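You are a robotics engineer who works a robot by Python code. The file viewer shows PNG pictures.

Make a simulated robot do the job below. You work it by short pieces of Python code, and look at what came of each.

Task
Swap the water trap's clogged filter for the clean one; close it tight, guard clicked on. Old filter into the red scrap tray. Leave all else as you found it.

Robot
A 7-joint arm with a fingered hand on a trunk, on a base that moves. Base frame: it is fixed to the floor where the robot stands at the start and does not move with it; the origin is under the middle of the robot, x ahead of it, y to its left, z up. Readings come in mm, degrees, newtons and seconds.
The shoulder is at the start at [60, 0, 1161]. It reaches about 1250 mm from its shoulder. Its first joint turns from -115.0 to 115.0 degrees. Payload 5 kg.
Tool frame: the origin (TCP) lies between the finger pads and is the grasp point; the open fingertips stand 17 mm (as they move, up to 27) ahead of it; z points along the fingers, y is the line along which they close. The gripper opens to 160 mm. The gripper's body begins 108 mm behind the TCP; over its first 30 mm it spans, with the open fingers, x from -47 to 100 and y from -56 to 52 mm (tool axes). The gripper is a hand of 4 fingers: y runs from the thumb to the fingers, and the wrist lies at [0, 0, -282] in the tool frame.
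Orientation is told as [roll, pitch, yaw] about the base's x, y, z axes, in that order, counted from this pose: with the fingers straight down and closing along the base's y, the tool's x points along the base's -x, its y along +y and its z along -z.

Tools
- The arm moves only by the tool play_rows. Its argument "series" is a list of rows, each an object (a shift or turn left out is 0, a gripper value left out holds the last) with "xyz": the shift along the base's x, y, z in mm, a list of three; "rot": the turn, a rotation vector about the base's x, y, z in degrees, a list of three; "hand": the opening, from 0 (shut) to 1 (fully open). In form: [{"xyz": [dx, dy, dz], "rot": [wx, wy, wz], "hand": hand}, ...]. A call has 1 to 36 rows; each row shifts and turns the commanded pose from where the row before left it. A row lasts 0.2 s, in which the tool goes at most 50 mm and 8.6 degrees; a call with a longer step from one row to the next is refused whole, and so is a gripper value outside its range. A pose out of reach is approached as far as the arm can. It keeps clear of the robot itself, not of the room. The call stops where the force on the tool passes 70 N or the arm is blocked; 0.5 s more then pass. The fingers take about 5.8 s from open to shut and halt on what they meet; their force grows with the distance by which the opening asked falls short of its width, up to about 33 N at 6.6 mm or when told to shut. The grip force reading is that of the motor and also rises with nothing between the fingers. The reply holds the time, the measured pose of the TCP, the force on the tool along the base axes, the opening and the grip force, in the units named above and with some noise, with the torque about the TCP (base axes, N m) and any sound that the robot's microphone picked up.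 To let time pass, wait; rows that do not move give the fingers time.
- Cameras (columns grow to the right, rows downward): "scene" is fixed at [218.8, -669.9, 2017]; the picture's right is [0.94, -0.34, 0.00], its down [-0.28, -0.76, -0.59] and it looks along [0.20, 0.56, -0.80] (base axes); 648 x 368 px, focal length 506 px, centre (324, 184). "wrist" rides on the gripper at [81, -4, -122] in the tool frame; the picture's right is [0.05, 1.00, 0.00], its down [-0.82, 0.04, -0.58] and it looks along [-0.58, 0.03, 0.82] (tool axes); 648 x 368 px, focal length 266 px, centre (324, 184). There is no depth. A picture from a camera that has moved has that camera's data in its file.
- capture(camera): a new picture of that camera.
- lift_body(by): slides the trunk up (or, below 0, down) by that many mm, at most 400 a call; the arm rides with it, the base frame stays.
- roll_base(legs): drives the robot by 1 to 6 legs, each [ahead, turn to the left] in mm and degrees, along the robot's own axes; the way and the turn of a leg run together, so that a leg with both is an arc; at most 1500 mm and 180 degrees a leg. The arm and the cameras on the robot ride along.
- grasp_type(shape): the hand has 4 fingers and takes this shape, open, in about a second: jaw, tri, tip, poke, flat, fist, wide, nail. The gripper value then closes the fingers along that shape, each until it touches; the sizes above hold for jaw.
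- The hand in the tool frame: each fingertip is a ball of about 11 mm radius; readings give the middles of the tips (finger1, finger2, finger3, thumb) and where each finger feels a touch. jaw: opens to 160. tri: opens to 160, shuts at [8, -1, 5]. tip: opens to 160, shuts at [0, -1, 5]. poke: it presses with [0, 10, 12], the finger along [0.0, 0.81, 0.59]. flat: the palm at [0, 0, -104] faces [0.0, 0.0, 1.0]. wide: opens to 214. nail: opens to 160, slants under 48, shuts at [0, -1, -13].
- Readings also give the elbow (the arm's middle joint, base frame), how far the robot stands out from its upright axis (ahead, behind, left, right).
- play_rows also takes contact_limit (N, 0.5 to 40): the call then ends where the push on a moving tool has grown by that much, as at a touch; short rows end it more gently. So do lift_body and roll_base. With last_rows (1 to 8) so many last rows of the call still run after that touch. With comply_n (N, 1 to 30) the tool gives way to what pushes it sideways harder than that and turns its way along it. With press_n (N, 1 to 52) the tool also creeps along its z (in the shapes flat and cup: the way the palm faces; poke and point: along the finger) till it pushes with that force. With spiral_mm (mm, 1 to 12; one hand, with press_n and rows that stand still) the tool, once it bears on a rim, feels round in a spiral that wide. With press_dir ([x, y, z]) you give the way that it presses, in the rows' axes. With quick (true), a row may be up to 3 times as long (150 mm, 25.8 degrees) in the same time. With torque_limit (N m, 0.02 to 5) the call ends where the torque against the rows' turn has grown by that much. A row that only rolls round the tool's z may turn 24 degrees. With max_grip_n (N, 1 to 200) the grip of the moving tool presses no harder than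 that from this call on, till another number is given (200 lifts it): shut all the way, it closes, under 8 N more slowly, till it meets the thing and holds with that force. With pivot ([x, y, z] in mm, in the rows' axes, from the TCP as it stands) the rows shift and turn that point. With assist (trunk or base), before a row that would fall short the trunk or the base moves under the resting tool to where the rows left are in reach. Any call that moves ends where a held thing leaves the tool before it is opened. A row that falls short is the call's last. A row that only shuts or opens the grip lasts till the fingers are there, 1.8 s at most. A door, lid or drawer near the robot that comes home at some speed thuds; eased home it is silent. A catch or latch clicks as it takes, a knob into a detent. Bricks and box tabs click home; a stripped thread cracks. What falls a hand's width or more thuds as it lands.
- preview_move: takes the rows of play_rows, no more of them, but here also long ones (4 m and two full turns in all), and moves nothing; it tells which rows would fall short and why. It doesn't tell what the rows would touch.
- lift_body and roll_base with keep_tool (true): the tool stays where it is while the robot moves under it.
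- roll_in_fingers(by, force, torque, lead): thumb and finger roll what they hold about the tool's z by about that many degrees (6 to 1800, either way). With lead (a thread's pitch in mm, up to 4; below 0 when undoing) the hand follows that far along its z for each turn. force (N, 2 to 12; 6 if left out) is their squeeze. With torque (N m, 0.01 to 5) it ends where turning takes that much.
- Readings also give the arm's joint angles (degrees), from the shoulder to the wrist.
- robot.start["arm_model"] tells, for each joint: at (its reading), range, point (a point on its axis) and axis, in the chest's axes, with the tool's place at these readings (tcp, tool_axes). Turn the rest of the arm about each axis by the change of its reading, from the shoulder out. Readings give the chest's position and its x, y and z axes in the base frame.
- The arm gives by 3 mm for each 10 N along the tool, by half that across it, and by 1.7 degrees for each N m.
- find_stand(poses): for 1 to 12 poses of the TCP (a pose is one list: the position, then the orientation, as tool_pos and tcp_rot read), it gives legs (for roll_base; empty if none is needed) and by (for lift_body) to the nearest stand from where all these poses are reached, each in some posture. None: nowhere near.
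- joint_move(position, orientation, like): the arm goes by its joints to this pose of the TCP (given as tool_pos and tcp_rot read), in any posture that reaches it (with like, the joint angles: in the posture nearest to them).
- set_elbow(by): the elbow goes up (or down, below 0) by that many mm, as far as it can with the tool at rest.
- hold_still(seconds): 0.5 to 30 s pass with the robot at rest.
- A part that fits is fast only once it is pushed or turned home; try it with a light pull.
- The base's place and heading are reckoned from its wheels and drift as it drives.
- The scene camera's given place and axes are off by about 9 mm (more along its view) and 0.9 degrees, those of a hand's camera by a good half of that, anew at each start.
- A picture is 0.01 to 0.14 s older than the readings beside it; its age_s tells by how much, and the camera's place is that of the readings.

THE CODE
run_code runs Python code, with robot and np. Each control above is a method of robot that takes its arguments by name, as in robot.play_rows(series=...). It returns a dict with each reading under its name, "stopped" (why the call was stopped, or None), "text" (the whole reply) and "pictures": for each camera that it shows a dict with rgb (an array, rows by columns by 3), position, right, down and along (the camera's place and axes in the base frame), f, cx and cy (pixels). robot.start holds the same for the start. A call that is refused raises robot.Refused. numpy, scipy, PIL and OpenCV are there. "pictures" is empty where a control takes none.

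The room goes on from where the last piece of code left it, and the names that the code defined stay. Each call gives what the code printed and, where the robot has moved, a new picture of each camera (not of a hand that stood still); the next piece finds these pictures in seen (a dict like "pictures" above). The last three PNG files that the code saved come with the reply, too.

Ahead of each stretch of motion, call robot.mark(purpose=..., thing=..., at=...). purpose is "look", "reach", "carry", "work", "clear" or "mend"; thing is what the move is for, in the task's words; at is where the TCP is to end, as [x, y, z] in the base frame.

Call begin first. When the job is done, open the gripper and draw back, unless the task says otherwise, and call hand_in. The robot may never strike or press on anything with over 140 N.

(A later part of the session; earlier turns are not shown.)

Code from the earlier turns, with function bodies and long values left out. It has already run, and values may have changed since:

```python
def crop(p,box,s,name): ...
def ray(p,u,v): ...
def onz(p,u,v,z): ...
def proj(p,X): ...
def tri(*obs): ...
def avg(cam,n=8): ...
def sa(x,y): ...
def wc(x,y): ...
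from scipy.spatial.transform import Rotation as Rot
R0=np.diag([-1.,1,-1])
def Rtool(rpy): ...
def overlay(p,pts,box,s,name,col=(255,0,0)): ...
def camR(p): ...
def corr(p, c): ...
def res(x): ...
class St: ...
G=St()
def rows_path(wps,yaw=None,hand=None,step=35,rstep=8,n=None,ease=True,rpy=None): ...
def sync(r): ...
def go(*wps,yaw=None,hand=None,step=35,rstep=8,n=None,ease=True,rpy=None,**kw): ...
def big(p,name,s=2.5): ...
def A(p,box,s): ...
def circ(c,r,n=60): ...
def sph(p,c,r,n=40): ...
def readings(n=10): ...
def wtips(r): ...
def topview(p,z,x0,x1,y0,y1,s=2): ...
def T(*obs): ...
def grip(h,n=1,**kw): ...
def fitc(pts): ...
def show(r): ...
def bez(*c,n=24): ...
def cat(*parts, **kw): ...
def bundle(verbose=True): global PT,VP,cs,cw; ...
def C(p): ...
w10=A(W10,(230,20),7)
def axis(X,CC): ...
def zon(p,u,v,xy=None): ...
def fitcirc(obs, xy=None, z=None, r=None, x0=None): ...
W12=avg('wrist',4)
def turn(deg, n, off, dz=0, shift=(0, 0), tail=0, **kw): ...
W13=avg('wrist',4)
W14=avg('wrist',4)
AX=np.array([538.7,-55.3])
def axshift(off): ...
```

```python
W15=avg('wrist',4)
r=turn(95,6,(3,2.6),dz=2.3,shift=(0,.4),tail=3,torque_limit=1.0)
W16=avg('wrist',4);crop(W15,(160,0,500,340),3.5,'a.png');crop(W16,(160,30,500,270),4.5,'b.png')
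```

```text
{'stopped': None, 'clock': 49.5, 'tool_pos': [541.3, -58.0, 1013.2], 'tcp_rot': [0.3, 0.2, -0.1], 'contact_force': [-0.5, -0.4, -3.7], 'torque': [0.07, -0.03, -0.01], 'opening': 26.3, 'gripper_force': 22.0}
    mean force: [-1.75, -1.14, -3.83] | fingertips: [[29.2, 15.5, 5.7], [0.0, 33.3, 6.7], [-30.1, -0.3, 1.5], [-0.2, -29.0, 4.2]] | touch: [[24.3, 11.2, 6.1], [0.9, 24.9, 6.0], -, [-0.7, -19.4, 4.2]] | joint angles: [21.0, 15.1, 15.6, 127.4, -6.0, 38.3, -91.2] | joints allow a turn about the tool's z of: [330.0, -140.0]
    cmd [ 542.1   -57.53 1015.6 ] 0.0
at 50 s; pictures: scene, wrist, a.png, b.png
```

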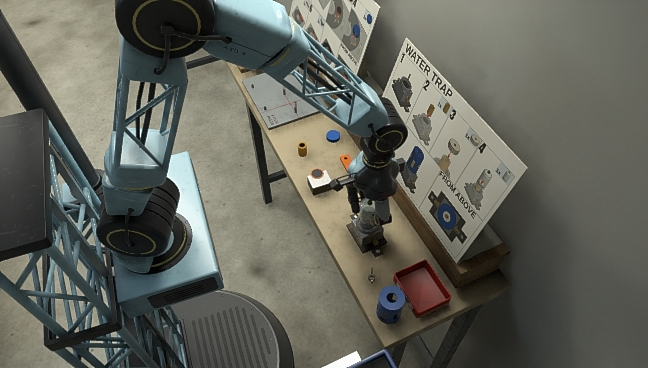

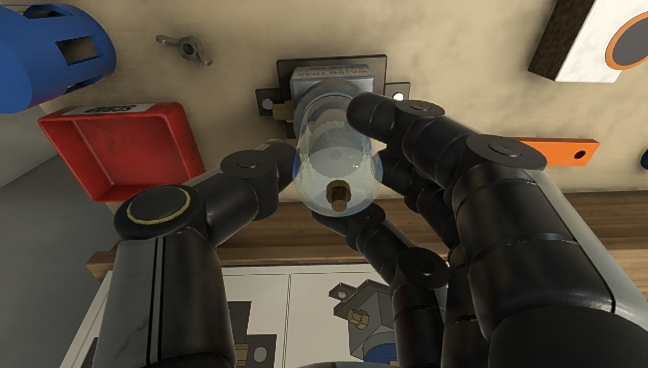

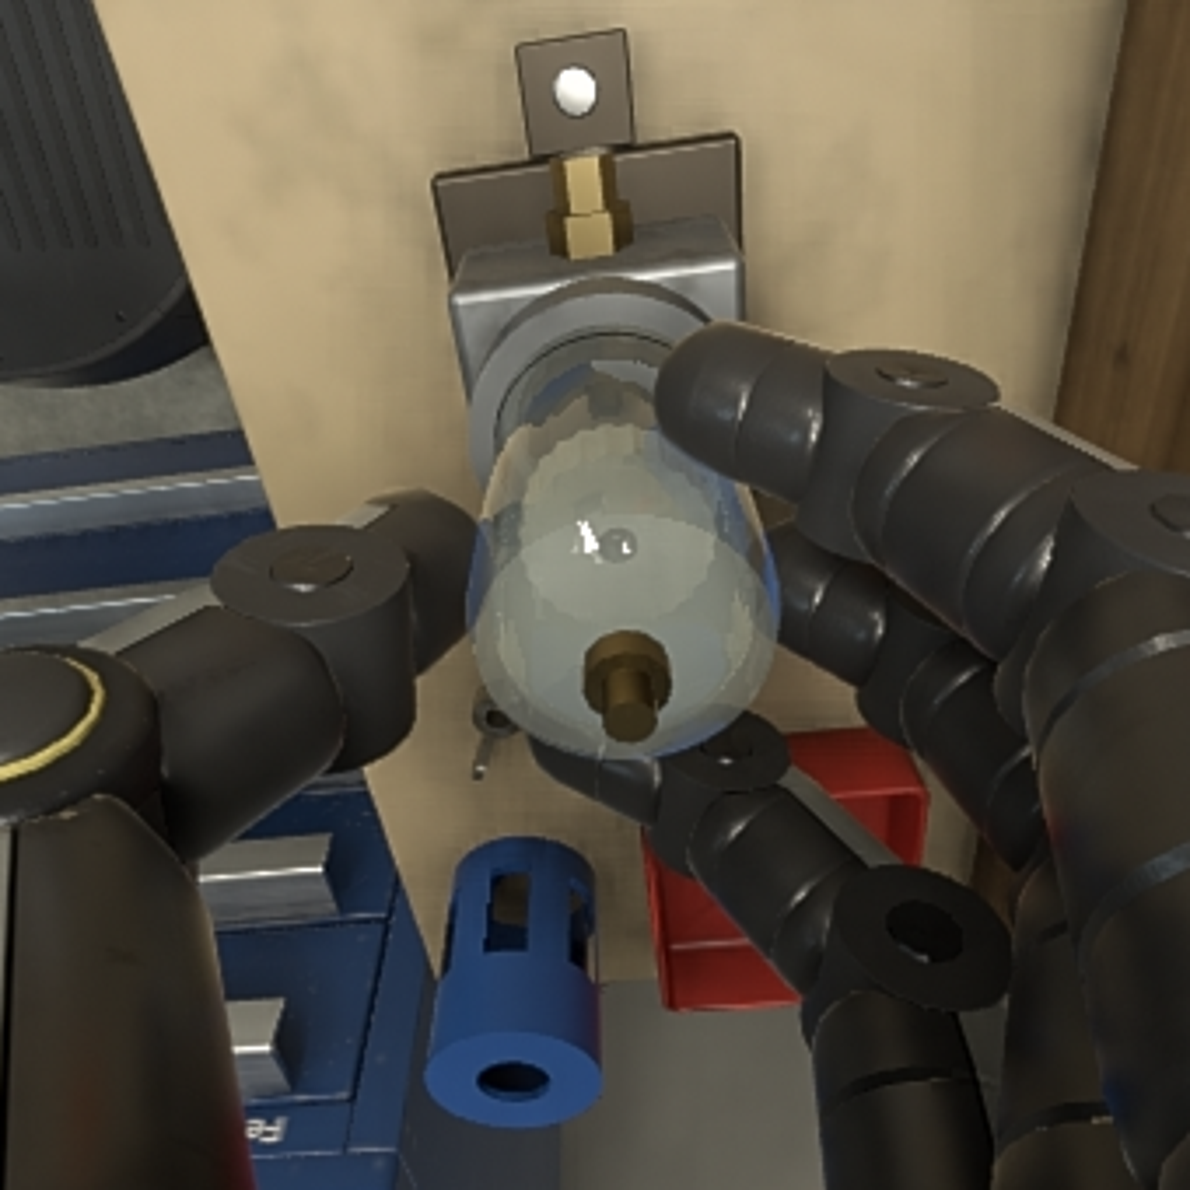

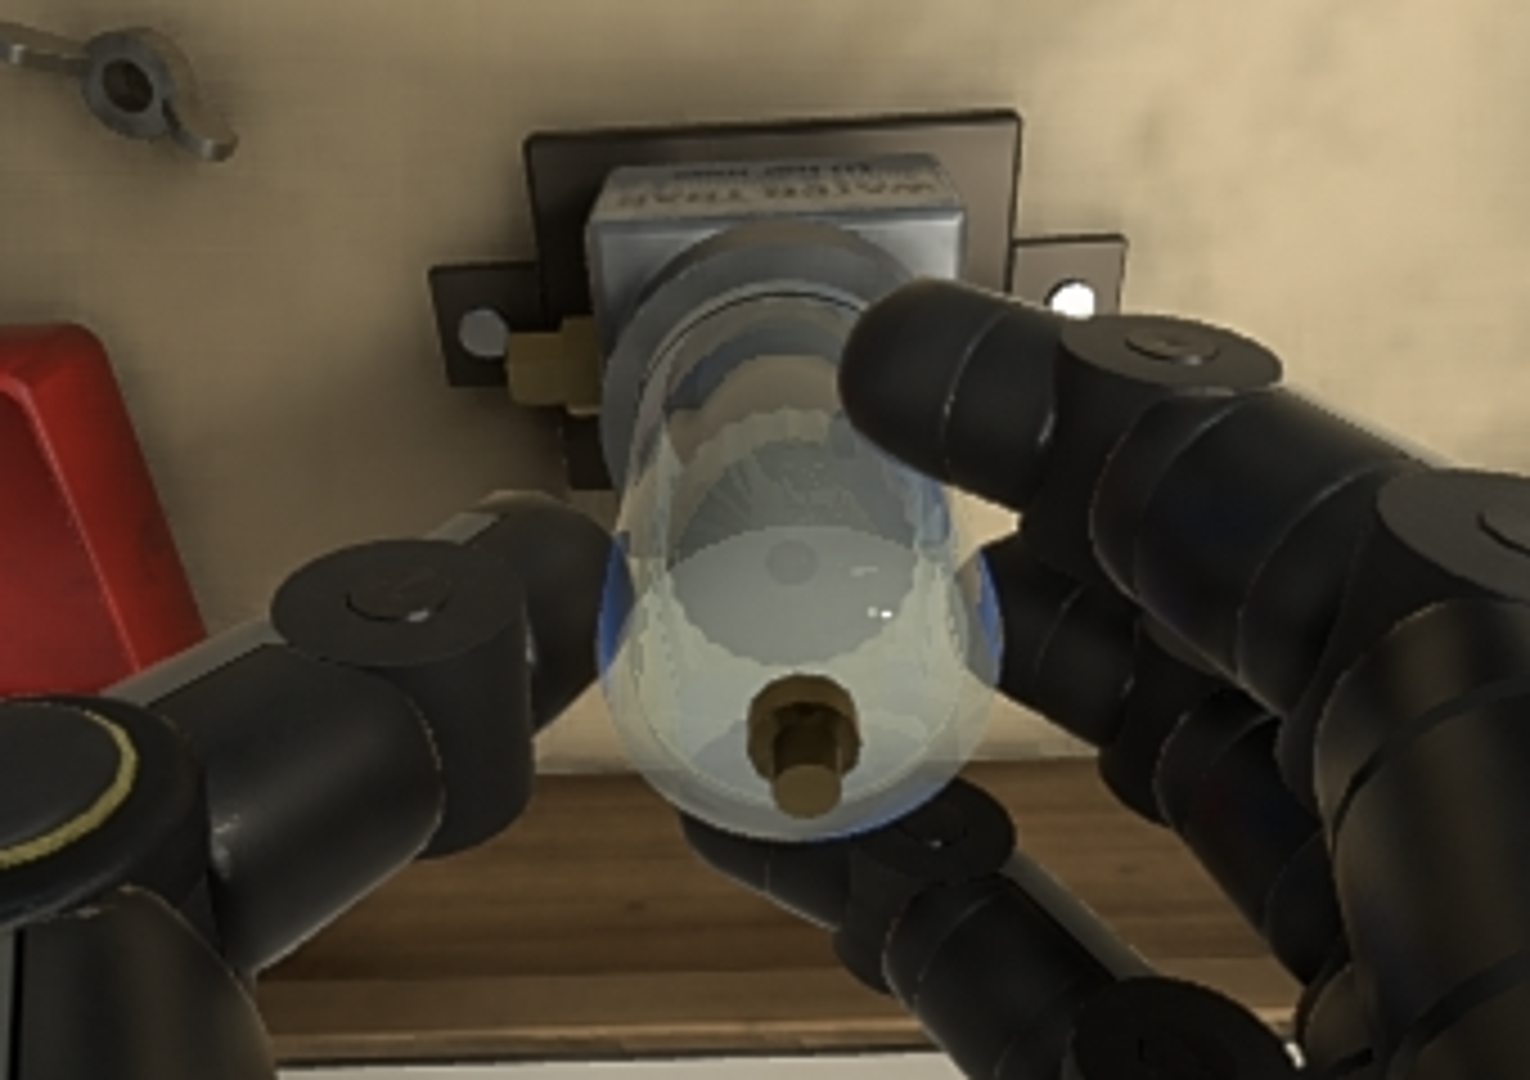

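```python
r=turn(115,8,(3,2.7),dz=0.7,shift=(-.3,-.2),tail=3,torque_limit=1.0)
```

```text
{'stopped': None, 'clock': 52.5, 'tool_pos': [540.4, -52.1, 1014.6], 'tcp_rot': [0.2, -0.3, 115.1], 'contact_force': [2.5, -1.6, -5.5], 'torque': [0.01, 0.08, 0.01], 'opening': 25.8, 'gripper_force': 22.4}
    mean force: [2.21, -0.46, -6.96] | fingertips: [[29.2, 15.5, 5.7], [0.1, 32.3, 6.8], [-30.1, -0.3, 1.5], [-0.2, -29.0, 4.2]] | touch: [[24.1, 10.8, 6.4], [0.5, 24.5, 7.2], -, [-0.6, -19.9, 4.2]] | joint angles: [63.5, 31.2, 69.4, 127.5, -40.1, 48.4, -173.1] | joints allow a turn about the tool's z of: [360.0, -20.0]
    cmd [ 539.98  -51.17 1016.3 ] 115.0
at 52 s; pictures: scene, wrist
```

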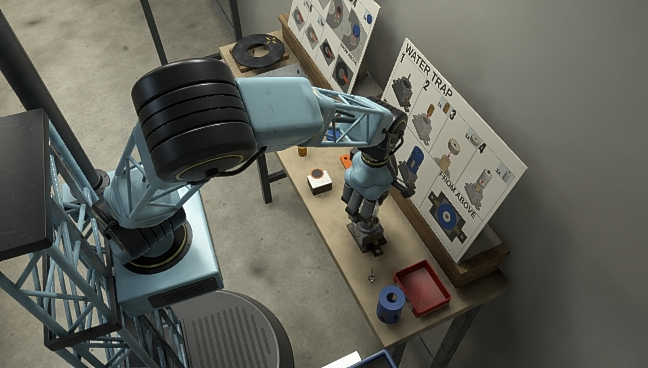

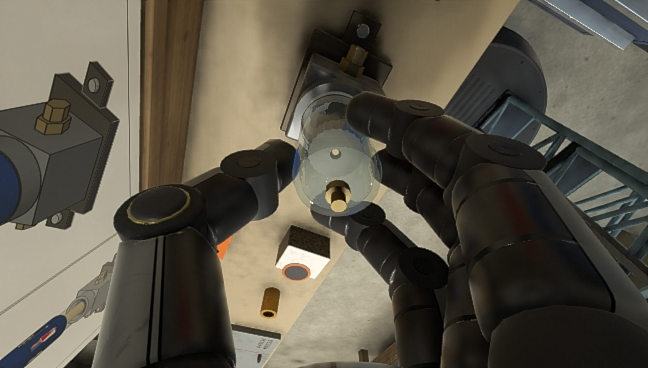

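```python
W17=avg('wrist',4)
r=grip(0.36,1)
r=turn(-365,17,(3,2.3),dz=-2,shift=axshift((3,2.3)))
r=grip(0.0,2,max_grip_n=22)
r=turn(130,8,(3,2.3),dz=3.0,tail=3,torque_limit=1.0)
```

```text
{'stopped': None, 'clock': 54.6, 'tool_pos': [540.5, -52.1, 1014.4], 'tcp_rot': [0.1, -0.3, 115.2], 'contact_force': [-0.5, -0.2, -0.3], 'torque': [0.04, -0.02, 0.02], 'opening': 61.6, 'gripper_force': 0.1}
    mean force: [0.16, -0.06, 0.01] | fingertips: [[31.3, 39.8, 6.0], [0.5, 45.2, 5.8], [-30.0, 38.3, 5.3], [0.5, -43.2, 4.3]] | joint angles: [63.5, 31.2, 69.3, 127.5, -40.1, 48.3, -173.0] | joints allow a turn about the tool's z of: [360.0, -20.0]
{'stopped': None, 'clock': 58.8, 'tool_pos': [540.5, -52.1, 1017.0], 'tcp_rot': [0.0, -0.2, 109.8], 'contact_force': [0.3, -0.2, 0.3], 'torque': [-0.02, -0.01, -0.04], 'opening': 58.3, 'gripper_force': 0.0}
    fingertips: [[31.3, 39.8, 6.0], [0.3, 40.1, 6.2], [-30.0, 38.3, 5.3], [0.7, -42.7, 3.3]] | joint angles: [-0.5, 14.4, -7.6, 127.7, 3.3, 38.3, 150.8] | joints allow a turn about the tool's z of: [80.0, -360.0]
    cmd [ 539.84  -51.69 1014.3 ] -250.0
{'stopped': None, 'clock': 61.7, 'tool_pos': [540.8, -51.9, 1016.4], 'tcp_rot': [0.2, -0.1, 109.9], 'contact_force': [0.8, -1.3, -0.5], 'torque': [-0.06, 0.08, -0.01], 'opening': 24.3, 'gripper_force': 22.1}
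    mean force: [-0.13, -0.8, 0.23] | fingertips: [[30.1, 14.6, 7.3], [0.1, 31.8, 6.1], [-29.7, -1.0, 2.3], [0.8, -30.5, 4.0]] | touch: [[22.9, 10.3, 8.5], [-0.4, 24.2, 6.7], -, [-0.4, -20.3, 3.5]] | joint angles: [-0.6, 14.5, -7.6, 127.6, 3.1, 38.3, 150.7] | joints allow a turn about the tool's z of: [80.0, -360.0]
{'stopped': None, 'clock': 64.1, 'tool_pos': [534.1, -56.9, 1018.6], 'tcp_rot': [0.2, 0.0, -120.1], 'contact_force': [1.2, -0.1, -0.4], 'torque': [-0.02, -0.08, 0.0], 'opening': 23.9, 'gripper_force': 15.3}
    mean force: [1.74, -0.81, -0.51] | fingertips: [[30.1, 14.6, 7.3], [0.8, 32.8, 5.0], [-30.6, 0.0, 3.4], [0.2, -29.0, 3.8]] | touch: [[22.8, 9.5, 7.6], [0.3, 24.6, 6.0], -, [-0.2, -20.2, 4.0]] | joint angles: [20.8, 13.9, 15.5, 128.3, -6.2, 38.2, 29.1] | joints allow a turn about the tool's z of: [210.0, -260.0]
    cmd [ 535.21  -56.75 1017.3 ] -120.0
at 64 s; pictures: scene, wrist
```

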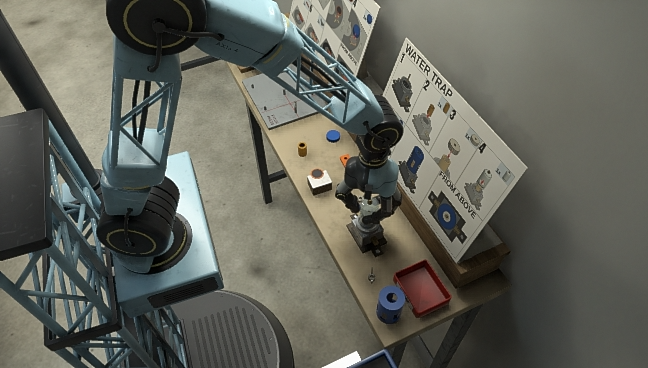

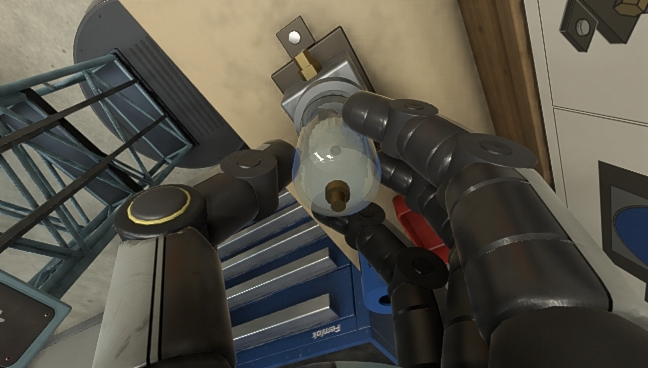

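```python
W18=avg('wrist',4)
r=turn(120,7,(3,2.5),dz=3.0,tail=3,torque_limit=1.0)
W19=avg('wrist',4);crop(W18,(160,30,500,270),4.5,'a.png');crop(W19,(160,30,500,270),4.5,'b.png')
```

```text
{'stopped': None, 'clock': 66.2, 'tool_pos': [540.3, -57.3, 1020.8], 'tcp_rot': [0.2, 0.0, 0.0], 'contact_force': [0.3, -0.5, -0.9], 'torque': [0.02, 0.02, -0.03], 'opening': 24.3, 'gripper_force': 15.1}
    mean force: [-0.2, 0.06, -0.43] | fingertips: [[30.1, 14.6, 7.3], [0.8, 32.8, 5.0], [-30.6, 0.0, 3.4], [0.2, -29.0, 3.8]] | touch: [[23.7, 10.4, 7.9], [0.0, 24.9, 6.0], -, [-0.4, -18.7, 3.4]] | joint angles: [42.7, 17.7, 40.5, 127.3, -17.4, 40.5, -80.1] | joints allow a turn about the tool's z of: [330.0, -140.0]
    cmd [ 541.87  -57.9  1020.3 ] 0.0
at 66 s; pictures: scene, wrist, a.png, b.png
```

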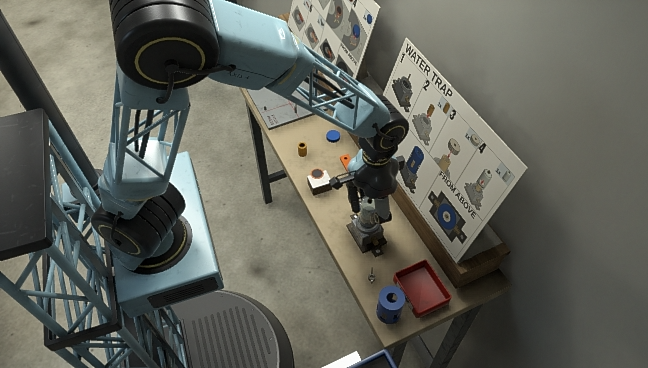

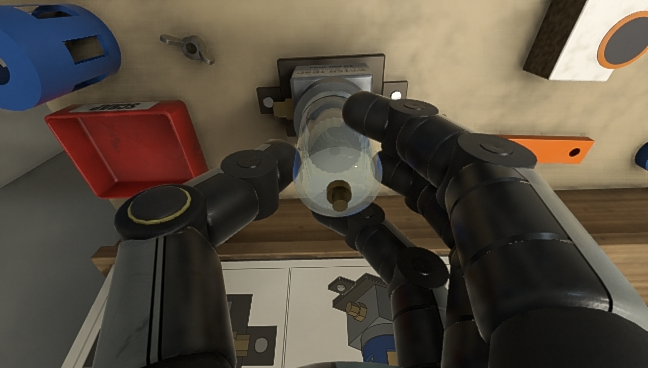

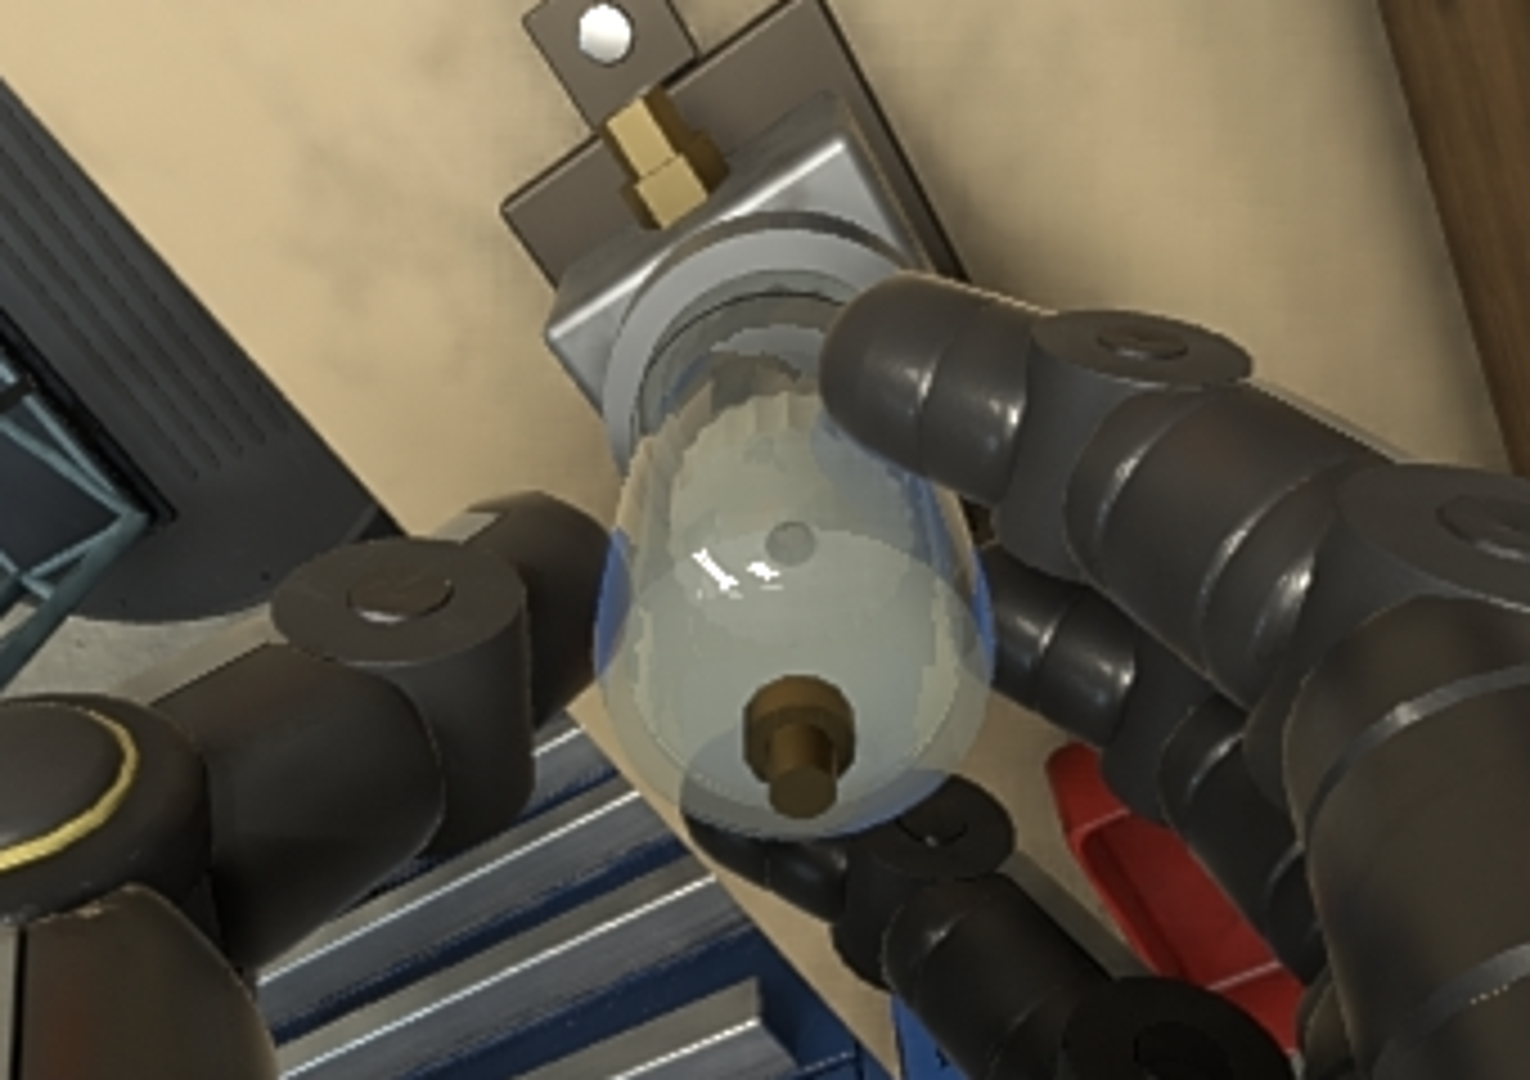

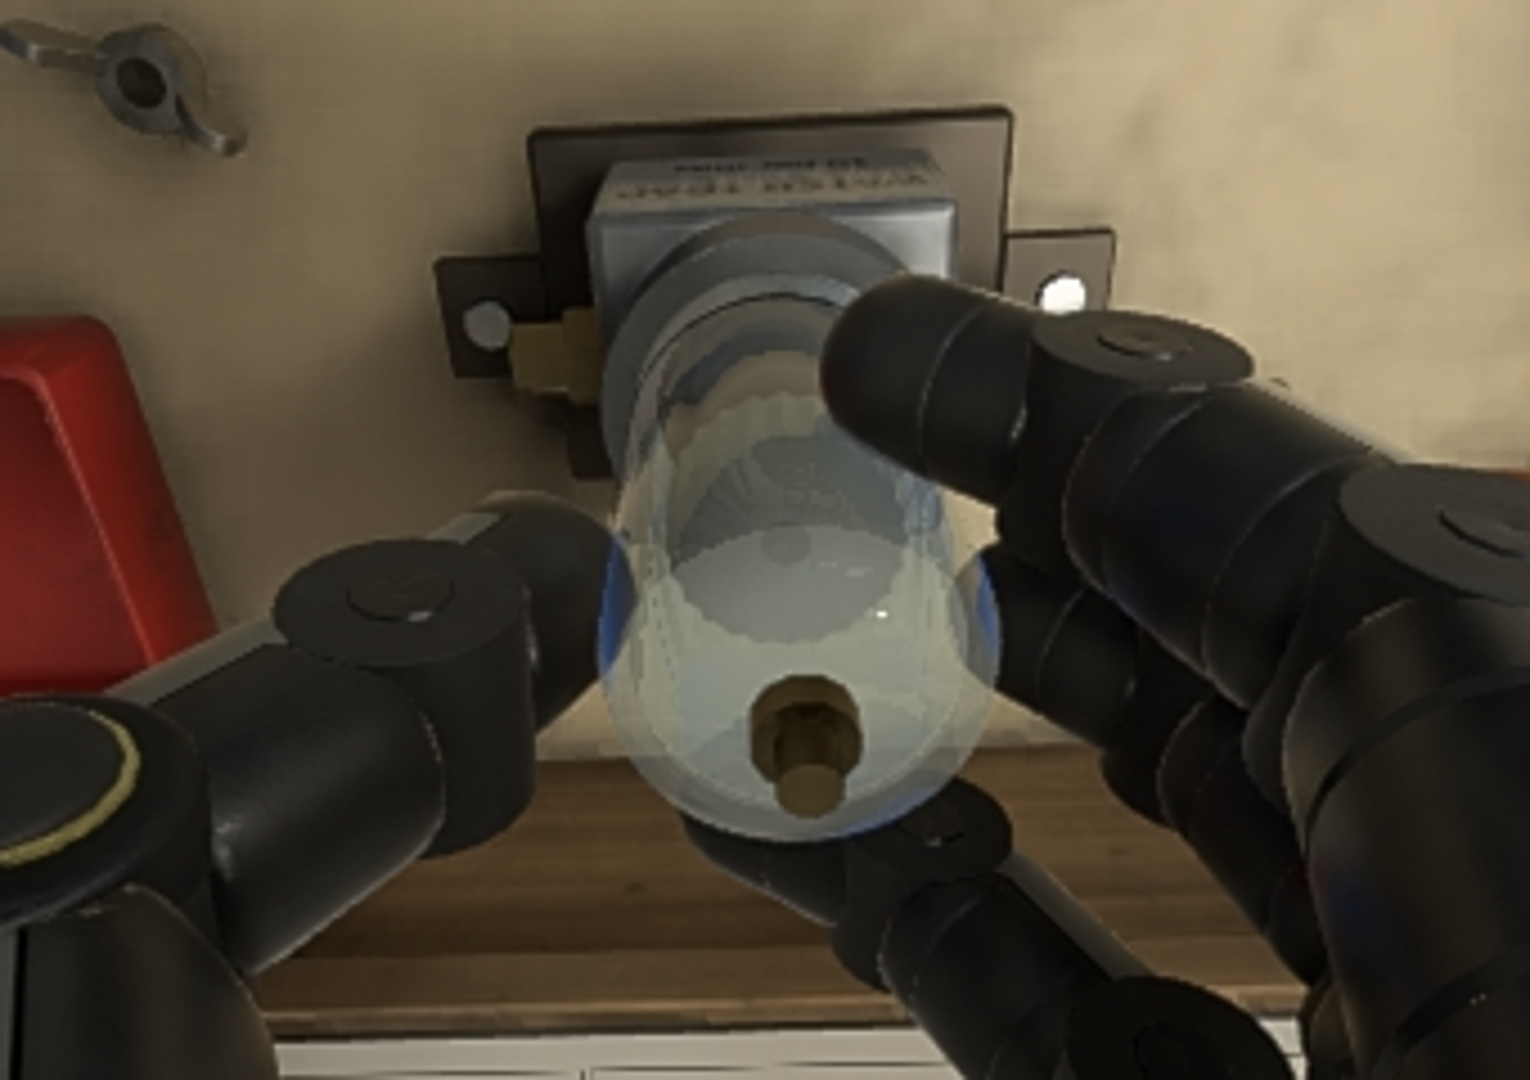

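```python
BOWL_FREE=np.array(r['tool_pos'])
robot.mark(purpose='carry',thing='bowl',at=[476,48,963])
r=go(G.pos+[0,0,12],step=4,ease=False,contact_limit=8)
if not r['stopped']:
    p=G.pos.copy()
    rows=cat(dict(wps=[[p[0],p[1],1088]],n=4,ease=False),dict(bez=[[p[0],p[1],1115],[476,48,1125],[476,48,1060],[476,48,978]],step=32))
    r=robot.play_rows(series=rows);show(r)
    W20=avg('wrist',4);S20=avg('scene',6)
    r=go([476,48,950],step=2,ease=False,contact_limit=3)
    W21=avg('wrist',4);crop(S20,(300,150,420,270),8,'a.png');big(W21,'b.png')
```

```text
{'stopped': None, 'clock': 67.2, 'tool_pos': [541.6, -57.7, 1032.7], 'tcp_rot': [0.1, 0.0, -0.1], 'contact_force': [-0.4, 0.0, -0.7], 'torque': [0.0, 0.0, -0.01], 'opening': 24.4, 'gripper_force': 15.7}
    fingertips: [[30.1, 14.6, 7.3], [0.8, 32.8, 5.0], [-30.2, 1.1, 3.3], [0.2, -29.0, 3.8]] | touch: [[23.7, 10.5, 6.7], [0.0, 24.6, 6.3], -, [-0.4, -19.5, 3.9]] | joint angles: [43.5, 16.4, 41.2, 126.7, -16.0, 41.9, -81.3] | joints allow a turn about the tool's z of: [270.0, -140.0]
{'stopped': None, 'clock': 70.6, 'tool_pos': [475.3, 48.2, 979.7], 'tcp_rot': [0.2, 0.0, -0.1], 'contact_force': [-0.4, 0.5, -1.0], 'torque': [0.0, 0.01, 0.01], 'opening': 24.0, 'gripper_force': 15.5}
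    fingertips: [[30.1, 14.6, 7.3], [0.8, 32.8, 5.0], [-30.1, 0.1, 2.2], [0.2, -29.0, 3.8]] | touch: [[23.3, 10.0, 7.5], [0.1, 25.0, 5.6], -, [0.4, -20.1, 4.3]] | joint angles: [33.0, 16.5, 43.5, 137.5, -21.3, 32.1, -62.2] | joints allow a turn about the tool's z of: [320.0, -150.0]
{'stopped': "stopped in row 10: the force on the tool changed by as much as was asked; the commanded pose now lies on the row's line, as far along as the tool got", 'clock': 73.2, 'tool_pos': [475.9, 47.0, 963.5], 'tcp_rot': [0.2, 0.0, -0.1], 'contact_force': [0.4, 0.5, 0.3], 'torque': [-0.01, 0.02, -0.01], 'opening': 23.8, 'gripper_force': 17.9}
    fingertips: [[30.1, 14.6, 7.3], [0.8, 32.8, 5.0], [-30.1, 0.1, 2.2], [0.1, -29.5, 3.9]] | touch: [[22.6, 9.3, 9.2], [-0.2, 25.4, 6.6], -, [0.2, -20.1, 3.8]] | joint angles: [30.7, 18.6, 41.1, 137.9, -24.3, 30.2, -59.6] | joints allow a turn about the tool's z of: [320.0, -150.0] | stopped in row 10: the force on the tool changed by as much as was asked; the commanded pose now lies on the row's line, as far along as the tool got
at 73 s; pictures: scene, wrist, a.png, b.png
```

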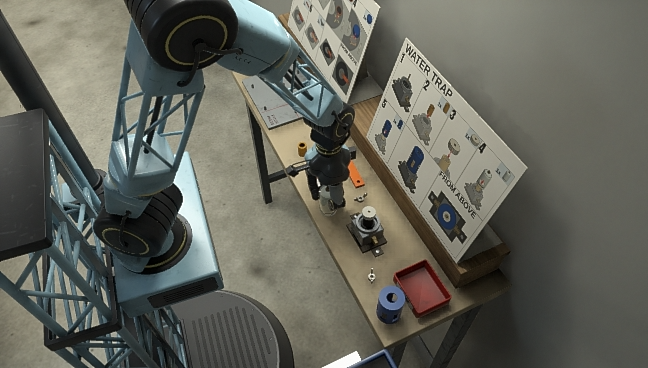

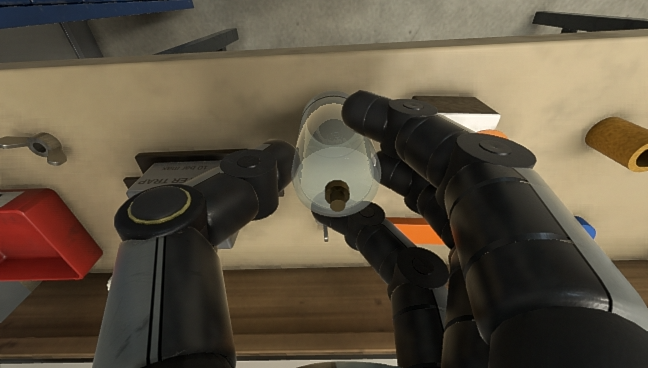

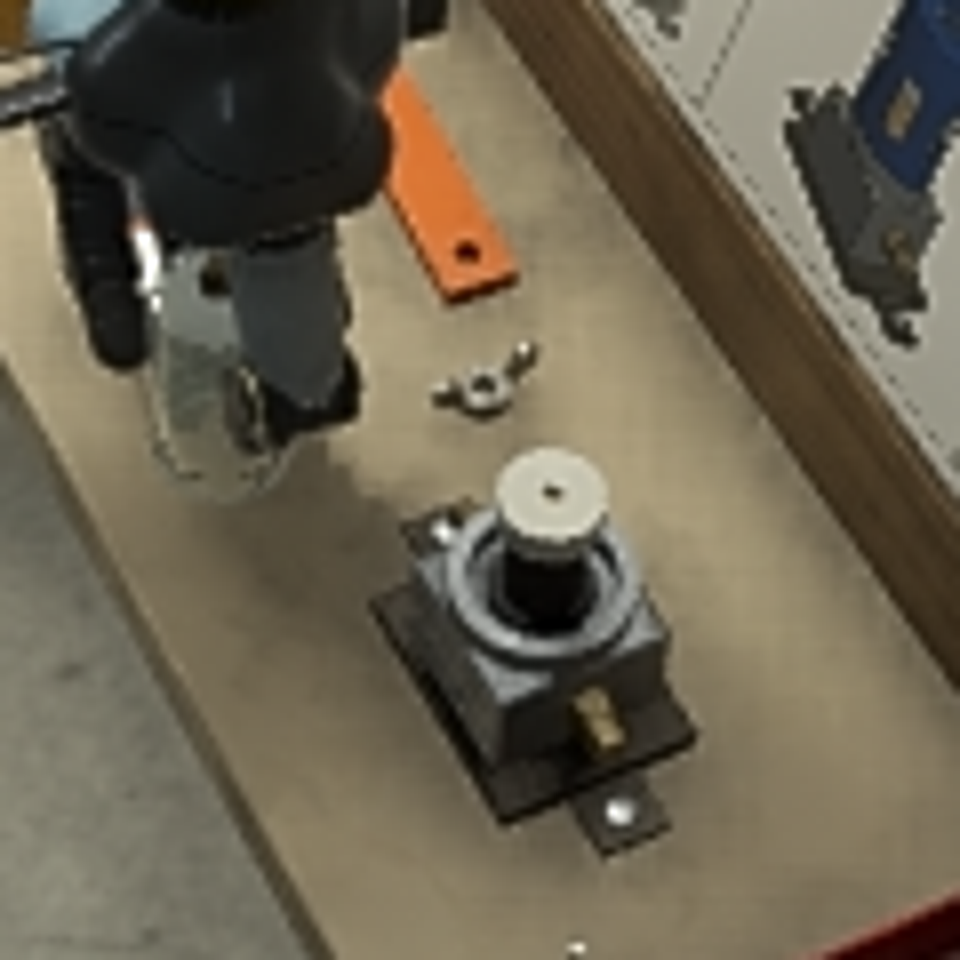

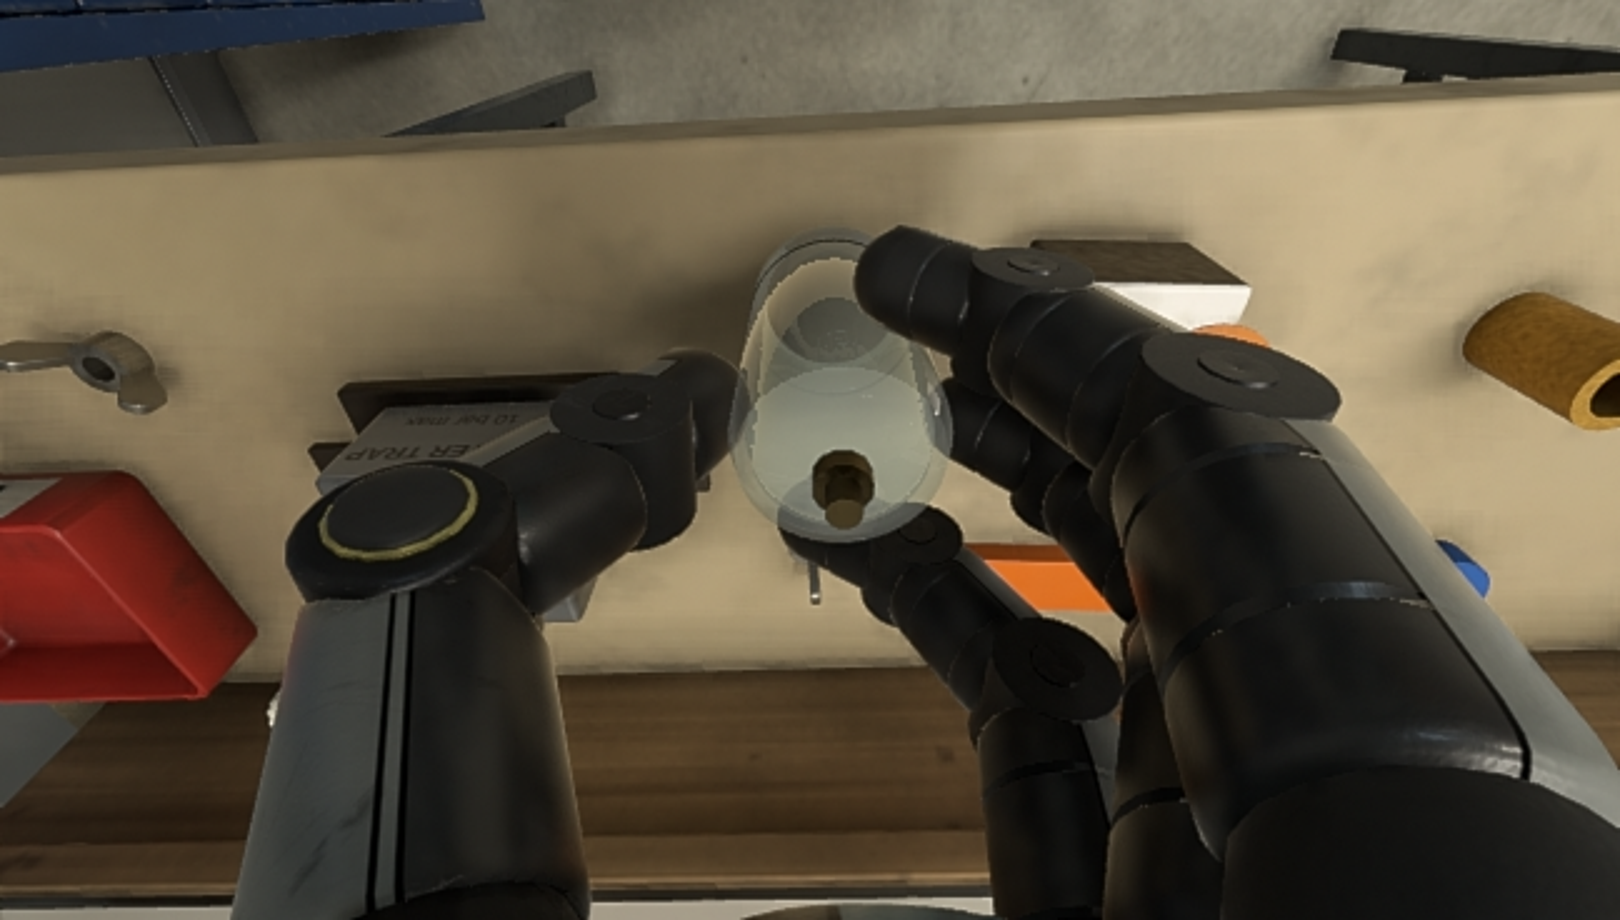

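```python
def oncyl(p,u,v,rad,xy=None,far=False):
    xy=AX if xy is None else xy
    o,d=ray(C(p),u,v);a=d[:2]@d[:2];b=2*(o[:2]-xy)@d[:2];c=(o[:2]-xy)@(o[:2]-xy)-rad*rad
    t=(-b+(1 if far else -1)*np.sqrt(b*b-4*a*c))/2/a;return o+d*t
w12=A(W12,(160,30),4.5);w16=A(W16,(160,30),4.5);w19=A(W19,(160,30),4.5)
print(oncyl(*w12(775,419),16.3),oncyl(*w12(778,460),16.3),oncyl(*w12(785,675),16.3,far=True))
print(oncyl(*w16(785,409),16.3),oncyl(*w16(795,665),16.3,far=True))
print(oncyl(*w10(690,503),16.3),oncyl(*w10(690,535),16.3))
BOWL=np.array([476,47.5,963.5]);G.pos=BOWL.copy();G.R=Rot.identity();G.yaw=0.
robot.mark(purpose='clear',thing='bowl',at=[476,47.5,1050])
r=grip(0.38,1)
W22=avg('wrist',4)
r=go([476,47.5,1000],[482,38,1050],step=35)
W23=avg('wrist',6);big(W23,'a.png')
```

```text
[545.   -70.34 990.8 ] [ 544.87  -70.39 1002.8 ] [533.26 -39.93 999.42]
[522.54 -57.42 988.37] [554.93 -53.79 999.96]
[543.93 -70.74 988.84] [ 543.97  -70.72 1000.27]
{'stopped': None, 'clock': 75.7, 'tool_pos': [475.8, 47.1, 963.3], 'tcp_rot': [0.1, 0.0, -0.1], 'contact_force': [1.0, 0.8, 0.3], 'torque': [0.01, -0.01, -0.02], 'opening': 62.2, 'gripper_force': 0.0}
    mean force: [0.01, -0.09, 0.69] | fingertips: [[29.7, 41.2, 6.3], [0.6, 42.6, 6.1], [-30.1, 40.7, 7.2], [-0.4, -43.4, 4.0]] | joint angles: [30.6, 18.6, 41.1, 137.9, -24.3, 30.1, -59.5] | joints allow a turn about the tool's z of: [320.0, -150.0]
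{'stopped': None, 'clock': 77.0, 'tool_pos': [481.0, 38.2, 1049.7], 'tcp_rot': [0.2, -0.1, -0.1], 'contact_force': [-0.3, -0.1, -0.9], 'torque': [0.03, -0.01, 0.01], 'opening': 61.3, 'gripper_force': 0.0}
    fingertips: [[29.7, 41.2, 6.3], [-0.4, 41.2, 6.1], [-30.1, 40.7, 7.2], [-0.4, -43.4, 4.0]] | joint angles: [41.1, 7.8, 49.0, 134.0, -8.8, 41.1, -75.6] | joints allow a turn about the tool's z of: [250.0, -160.0]
at 77 s; pictures: scene, wrist, a.png
```

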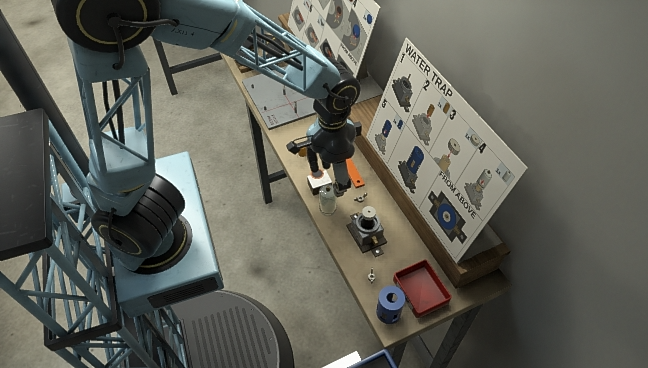

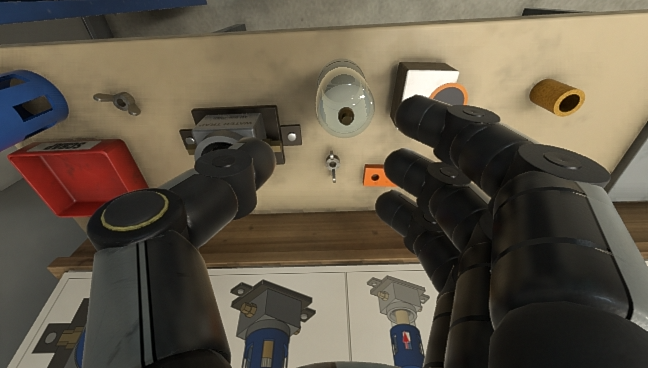

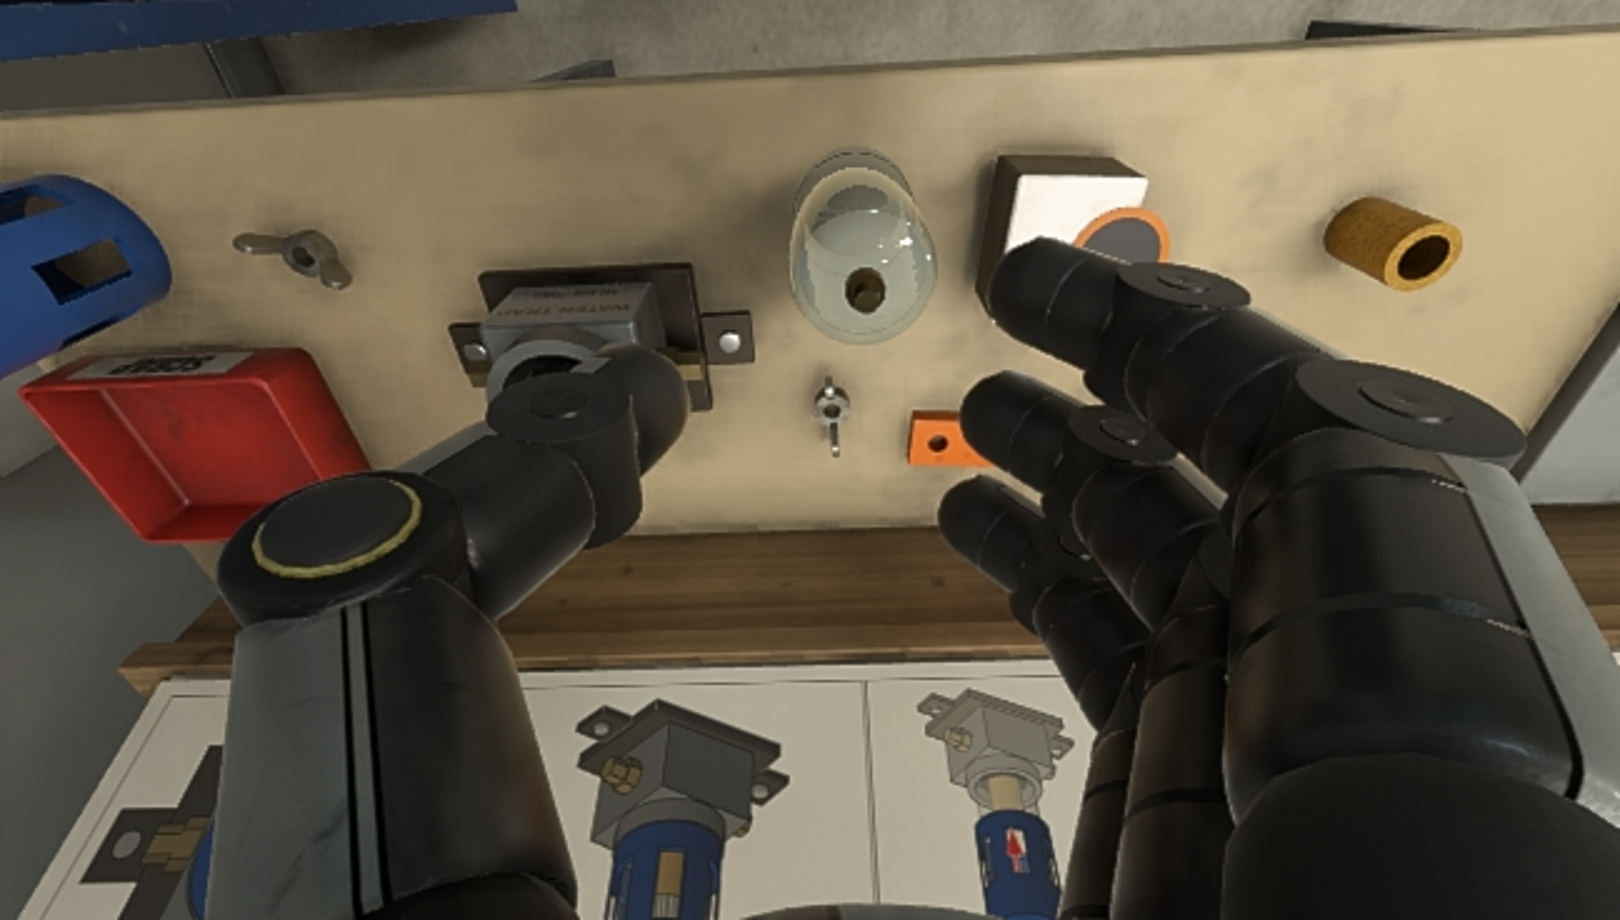

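```python
robot.mark(purpose='reach',thing='filter nut',at=[538.7,-55,1001])
r=robot.grasp_type(shape='tip');show(r)
r=go(*bez([520,-25,1062],[538.7,-55,1055],[538.7,-55,1030]),hand=0.3,n=14)
W24=avg('wrist',6);r24=r
overlay(C(W24),np.vstack([sph(C(W24),t,10) for t in wtips(r)]+[circ([*AX,1001],16.3),circ([*AX,956],29.3)]),(160,10,500,250),4.5,'a.png')
```

```text
{'stopped': None, 'clock': 77.9, 'tool_pos': [480.8, 38.3, 1049.4], 'tcp_rot': [0.2, 0.0, -0.1], 'contact_force': [0.6, 0.0, -0.4], 'torque': [0.02, -0.01, 0.01], 'opening': 158.8, 'gripper_force': 0.0}
    fingertips: [[29.5, 119.8, -9.5], [0.1, 89.2, 5.9], [-29.9, 117.8, -9.0], [0.7, -88.3, 6.0]] | joint angles: [41.1, 7.9, 48.9, 134.0, -8.9, 41.1, -75.5]
{'stopped': None, 'clock': 81.1, 'tool_pos': [538.1, -54.1, 1030.3], 'tcp_rot': [0.2, 0.0, -0.1], 'contact_force': [0.7, -0.6, -0.5], 'torque': [0.01, 0.01, -0.04], 'opening': 47.0, 'gripper_force': 0.0}
    fingertips: [[29.4, 124.1, -13.1], [-0.1, 35.3, 5.8], [-30.1, 125.7, -14.9], [-0.3, -37.3, 3.4]] | joint angles: [43.7, 16.6, 41.8, 127.4, -16.5, 41.3, -80.3] | joints allow a turn about the tool's z of: [270.0, -140.0]
at 81 s; pictures: scene, wrist, a.png
```

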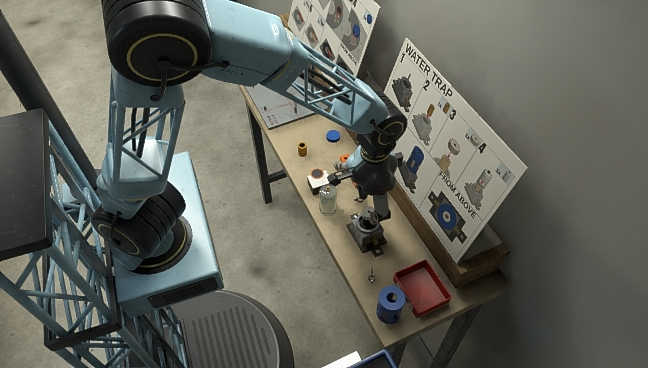

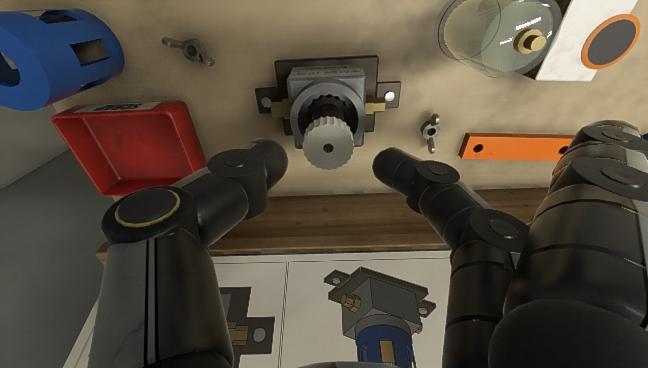

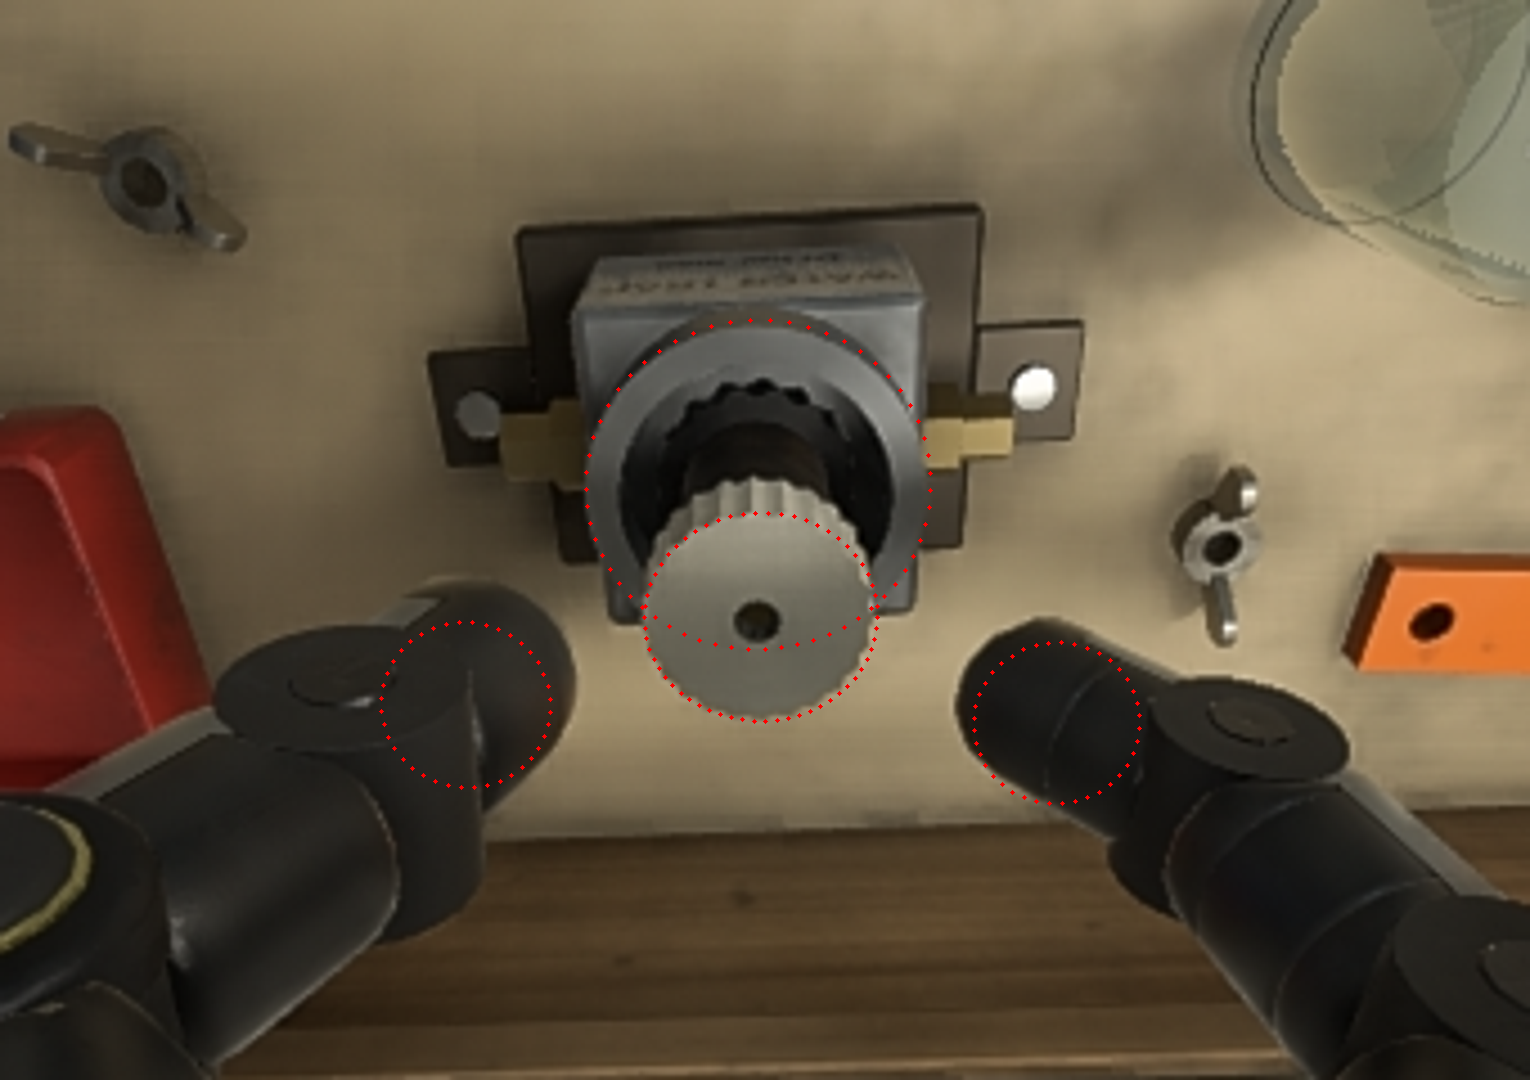

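```python
r=go([538.9,-55.3,1002.3],hand=0.26,step=15)
W25=avg('wrist',6)
robot.mark(purpose='work',thing='filter nut',at=[538.9,-55.3,1008])
r=robot.roll_in_fingers(by=-360,force=10,lead=-1.0);show(r)
W26=avg('wrist',6);crop(W25,(240,60,420,220),7,'a.png');crop(W26,(240,60,420,220),7,'b.png')
```

```text
{'stopped': None, 'clock': 82.2, 'tool_pos': [538.2, -55.1, 1000.7], 'tcp_rot': [0.2, 0.1, -0.1], 'contact_force': [0.3, -0.1, 0.0], 'torque': [0.0, 0.02, 0.02], 'opening': 41.4, 'gripper_force': 0.0}
    fingertips: [[30.4, 122.1, -12.0], [-0.2, 31.7, 5.6], [-30.0, 120.2, -10.5], [-0.1, -34.2, 4.2]] | joint angles: [41.4, 19.4, 39.7, 128.3, -19.8, 38.2, -77.4] | joints allow a turn about the tool's z of: [330.0, -140.0]
{'stopped': None, 'clock': 137.3, 'tool_pos': [540.1, -55.1, 1001.4], 'tcp_rot': [1.4, -0.1, 63.7], 'contact_force': [-0.8, -0.6, 0.4], 'torque': [0.01, -0.01, 0.0], 'opening': 85.6, 'gripper_force': 0.1}
    mean force: [0.08, 0.14, 0.38] | fingertips: [[30.7, 121.2, -9.9], [-0.3, 53.4, 7.8], [-29.7, 120.9, -11.6], [-0.2, -55.8, 4.6]] | joint angles: [62.9, 33.6, 68.6, 127.3, -41.9, 49.0, -120.6] | fingers rolled: -360.0 | strokes: 5
at 137 s; pictures: scene, wrist, a.png, b.png
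```

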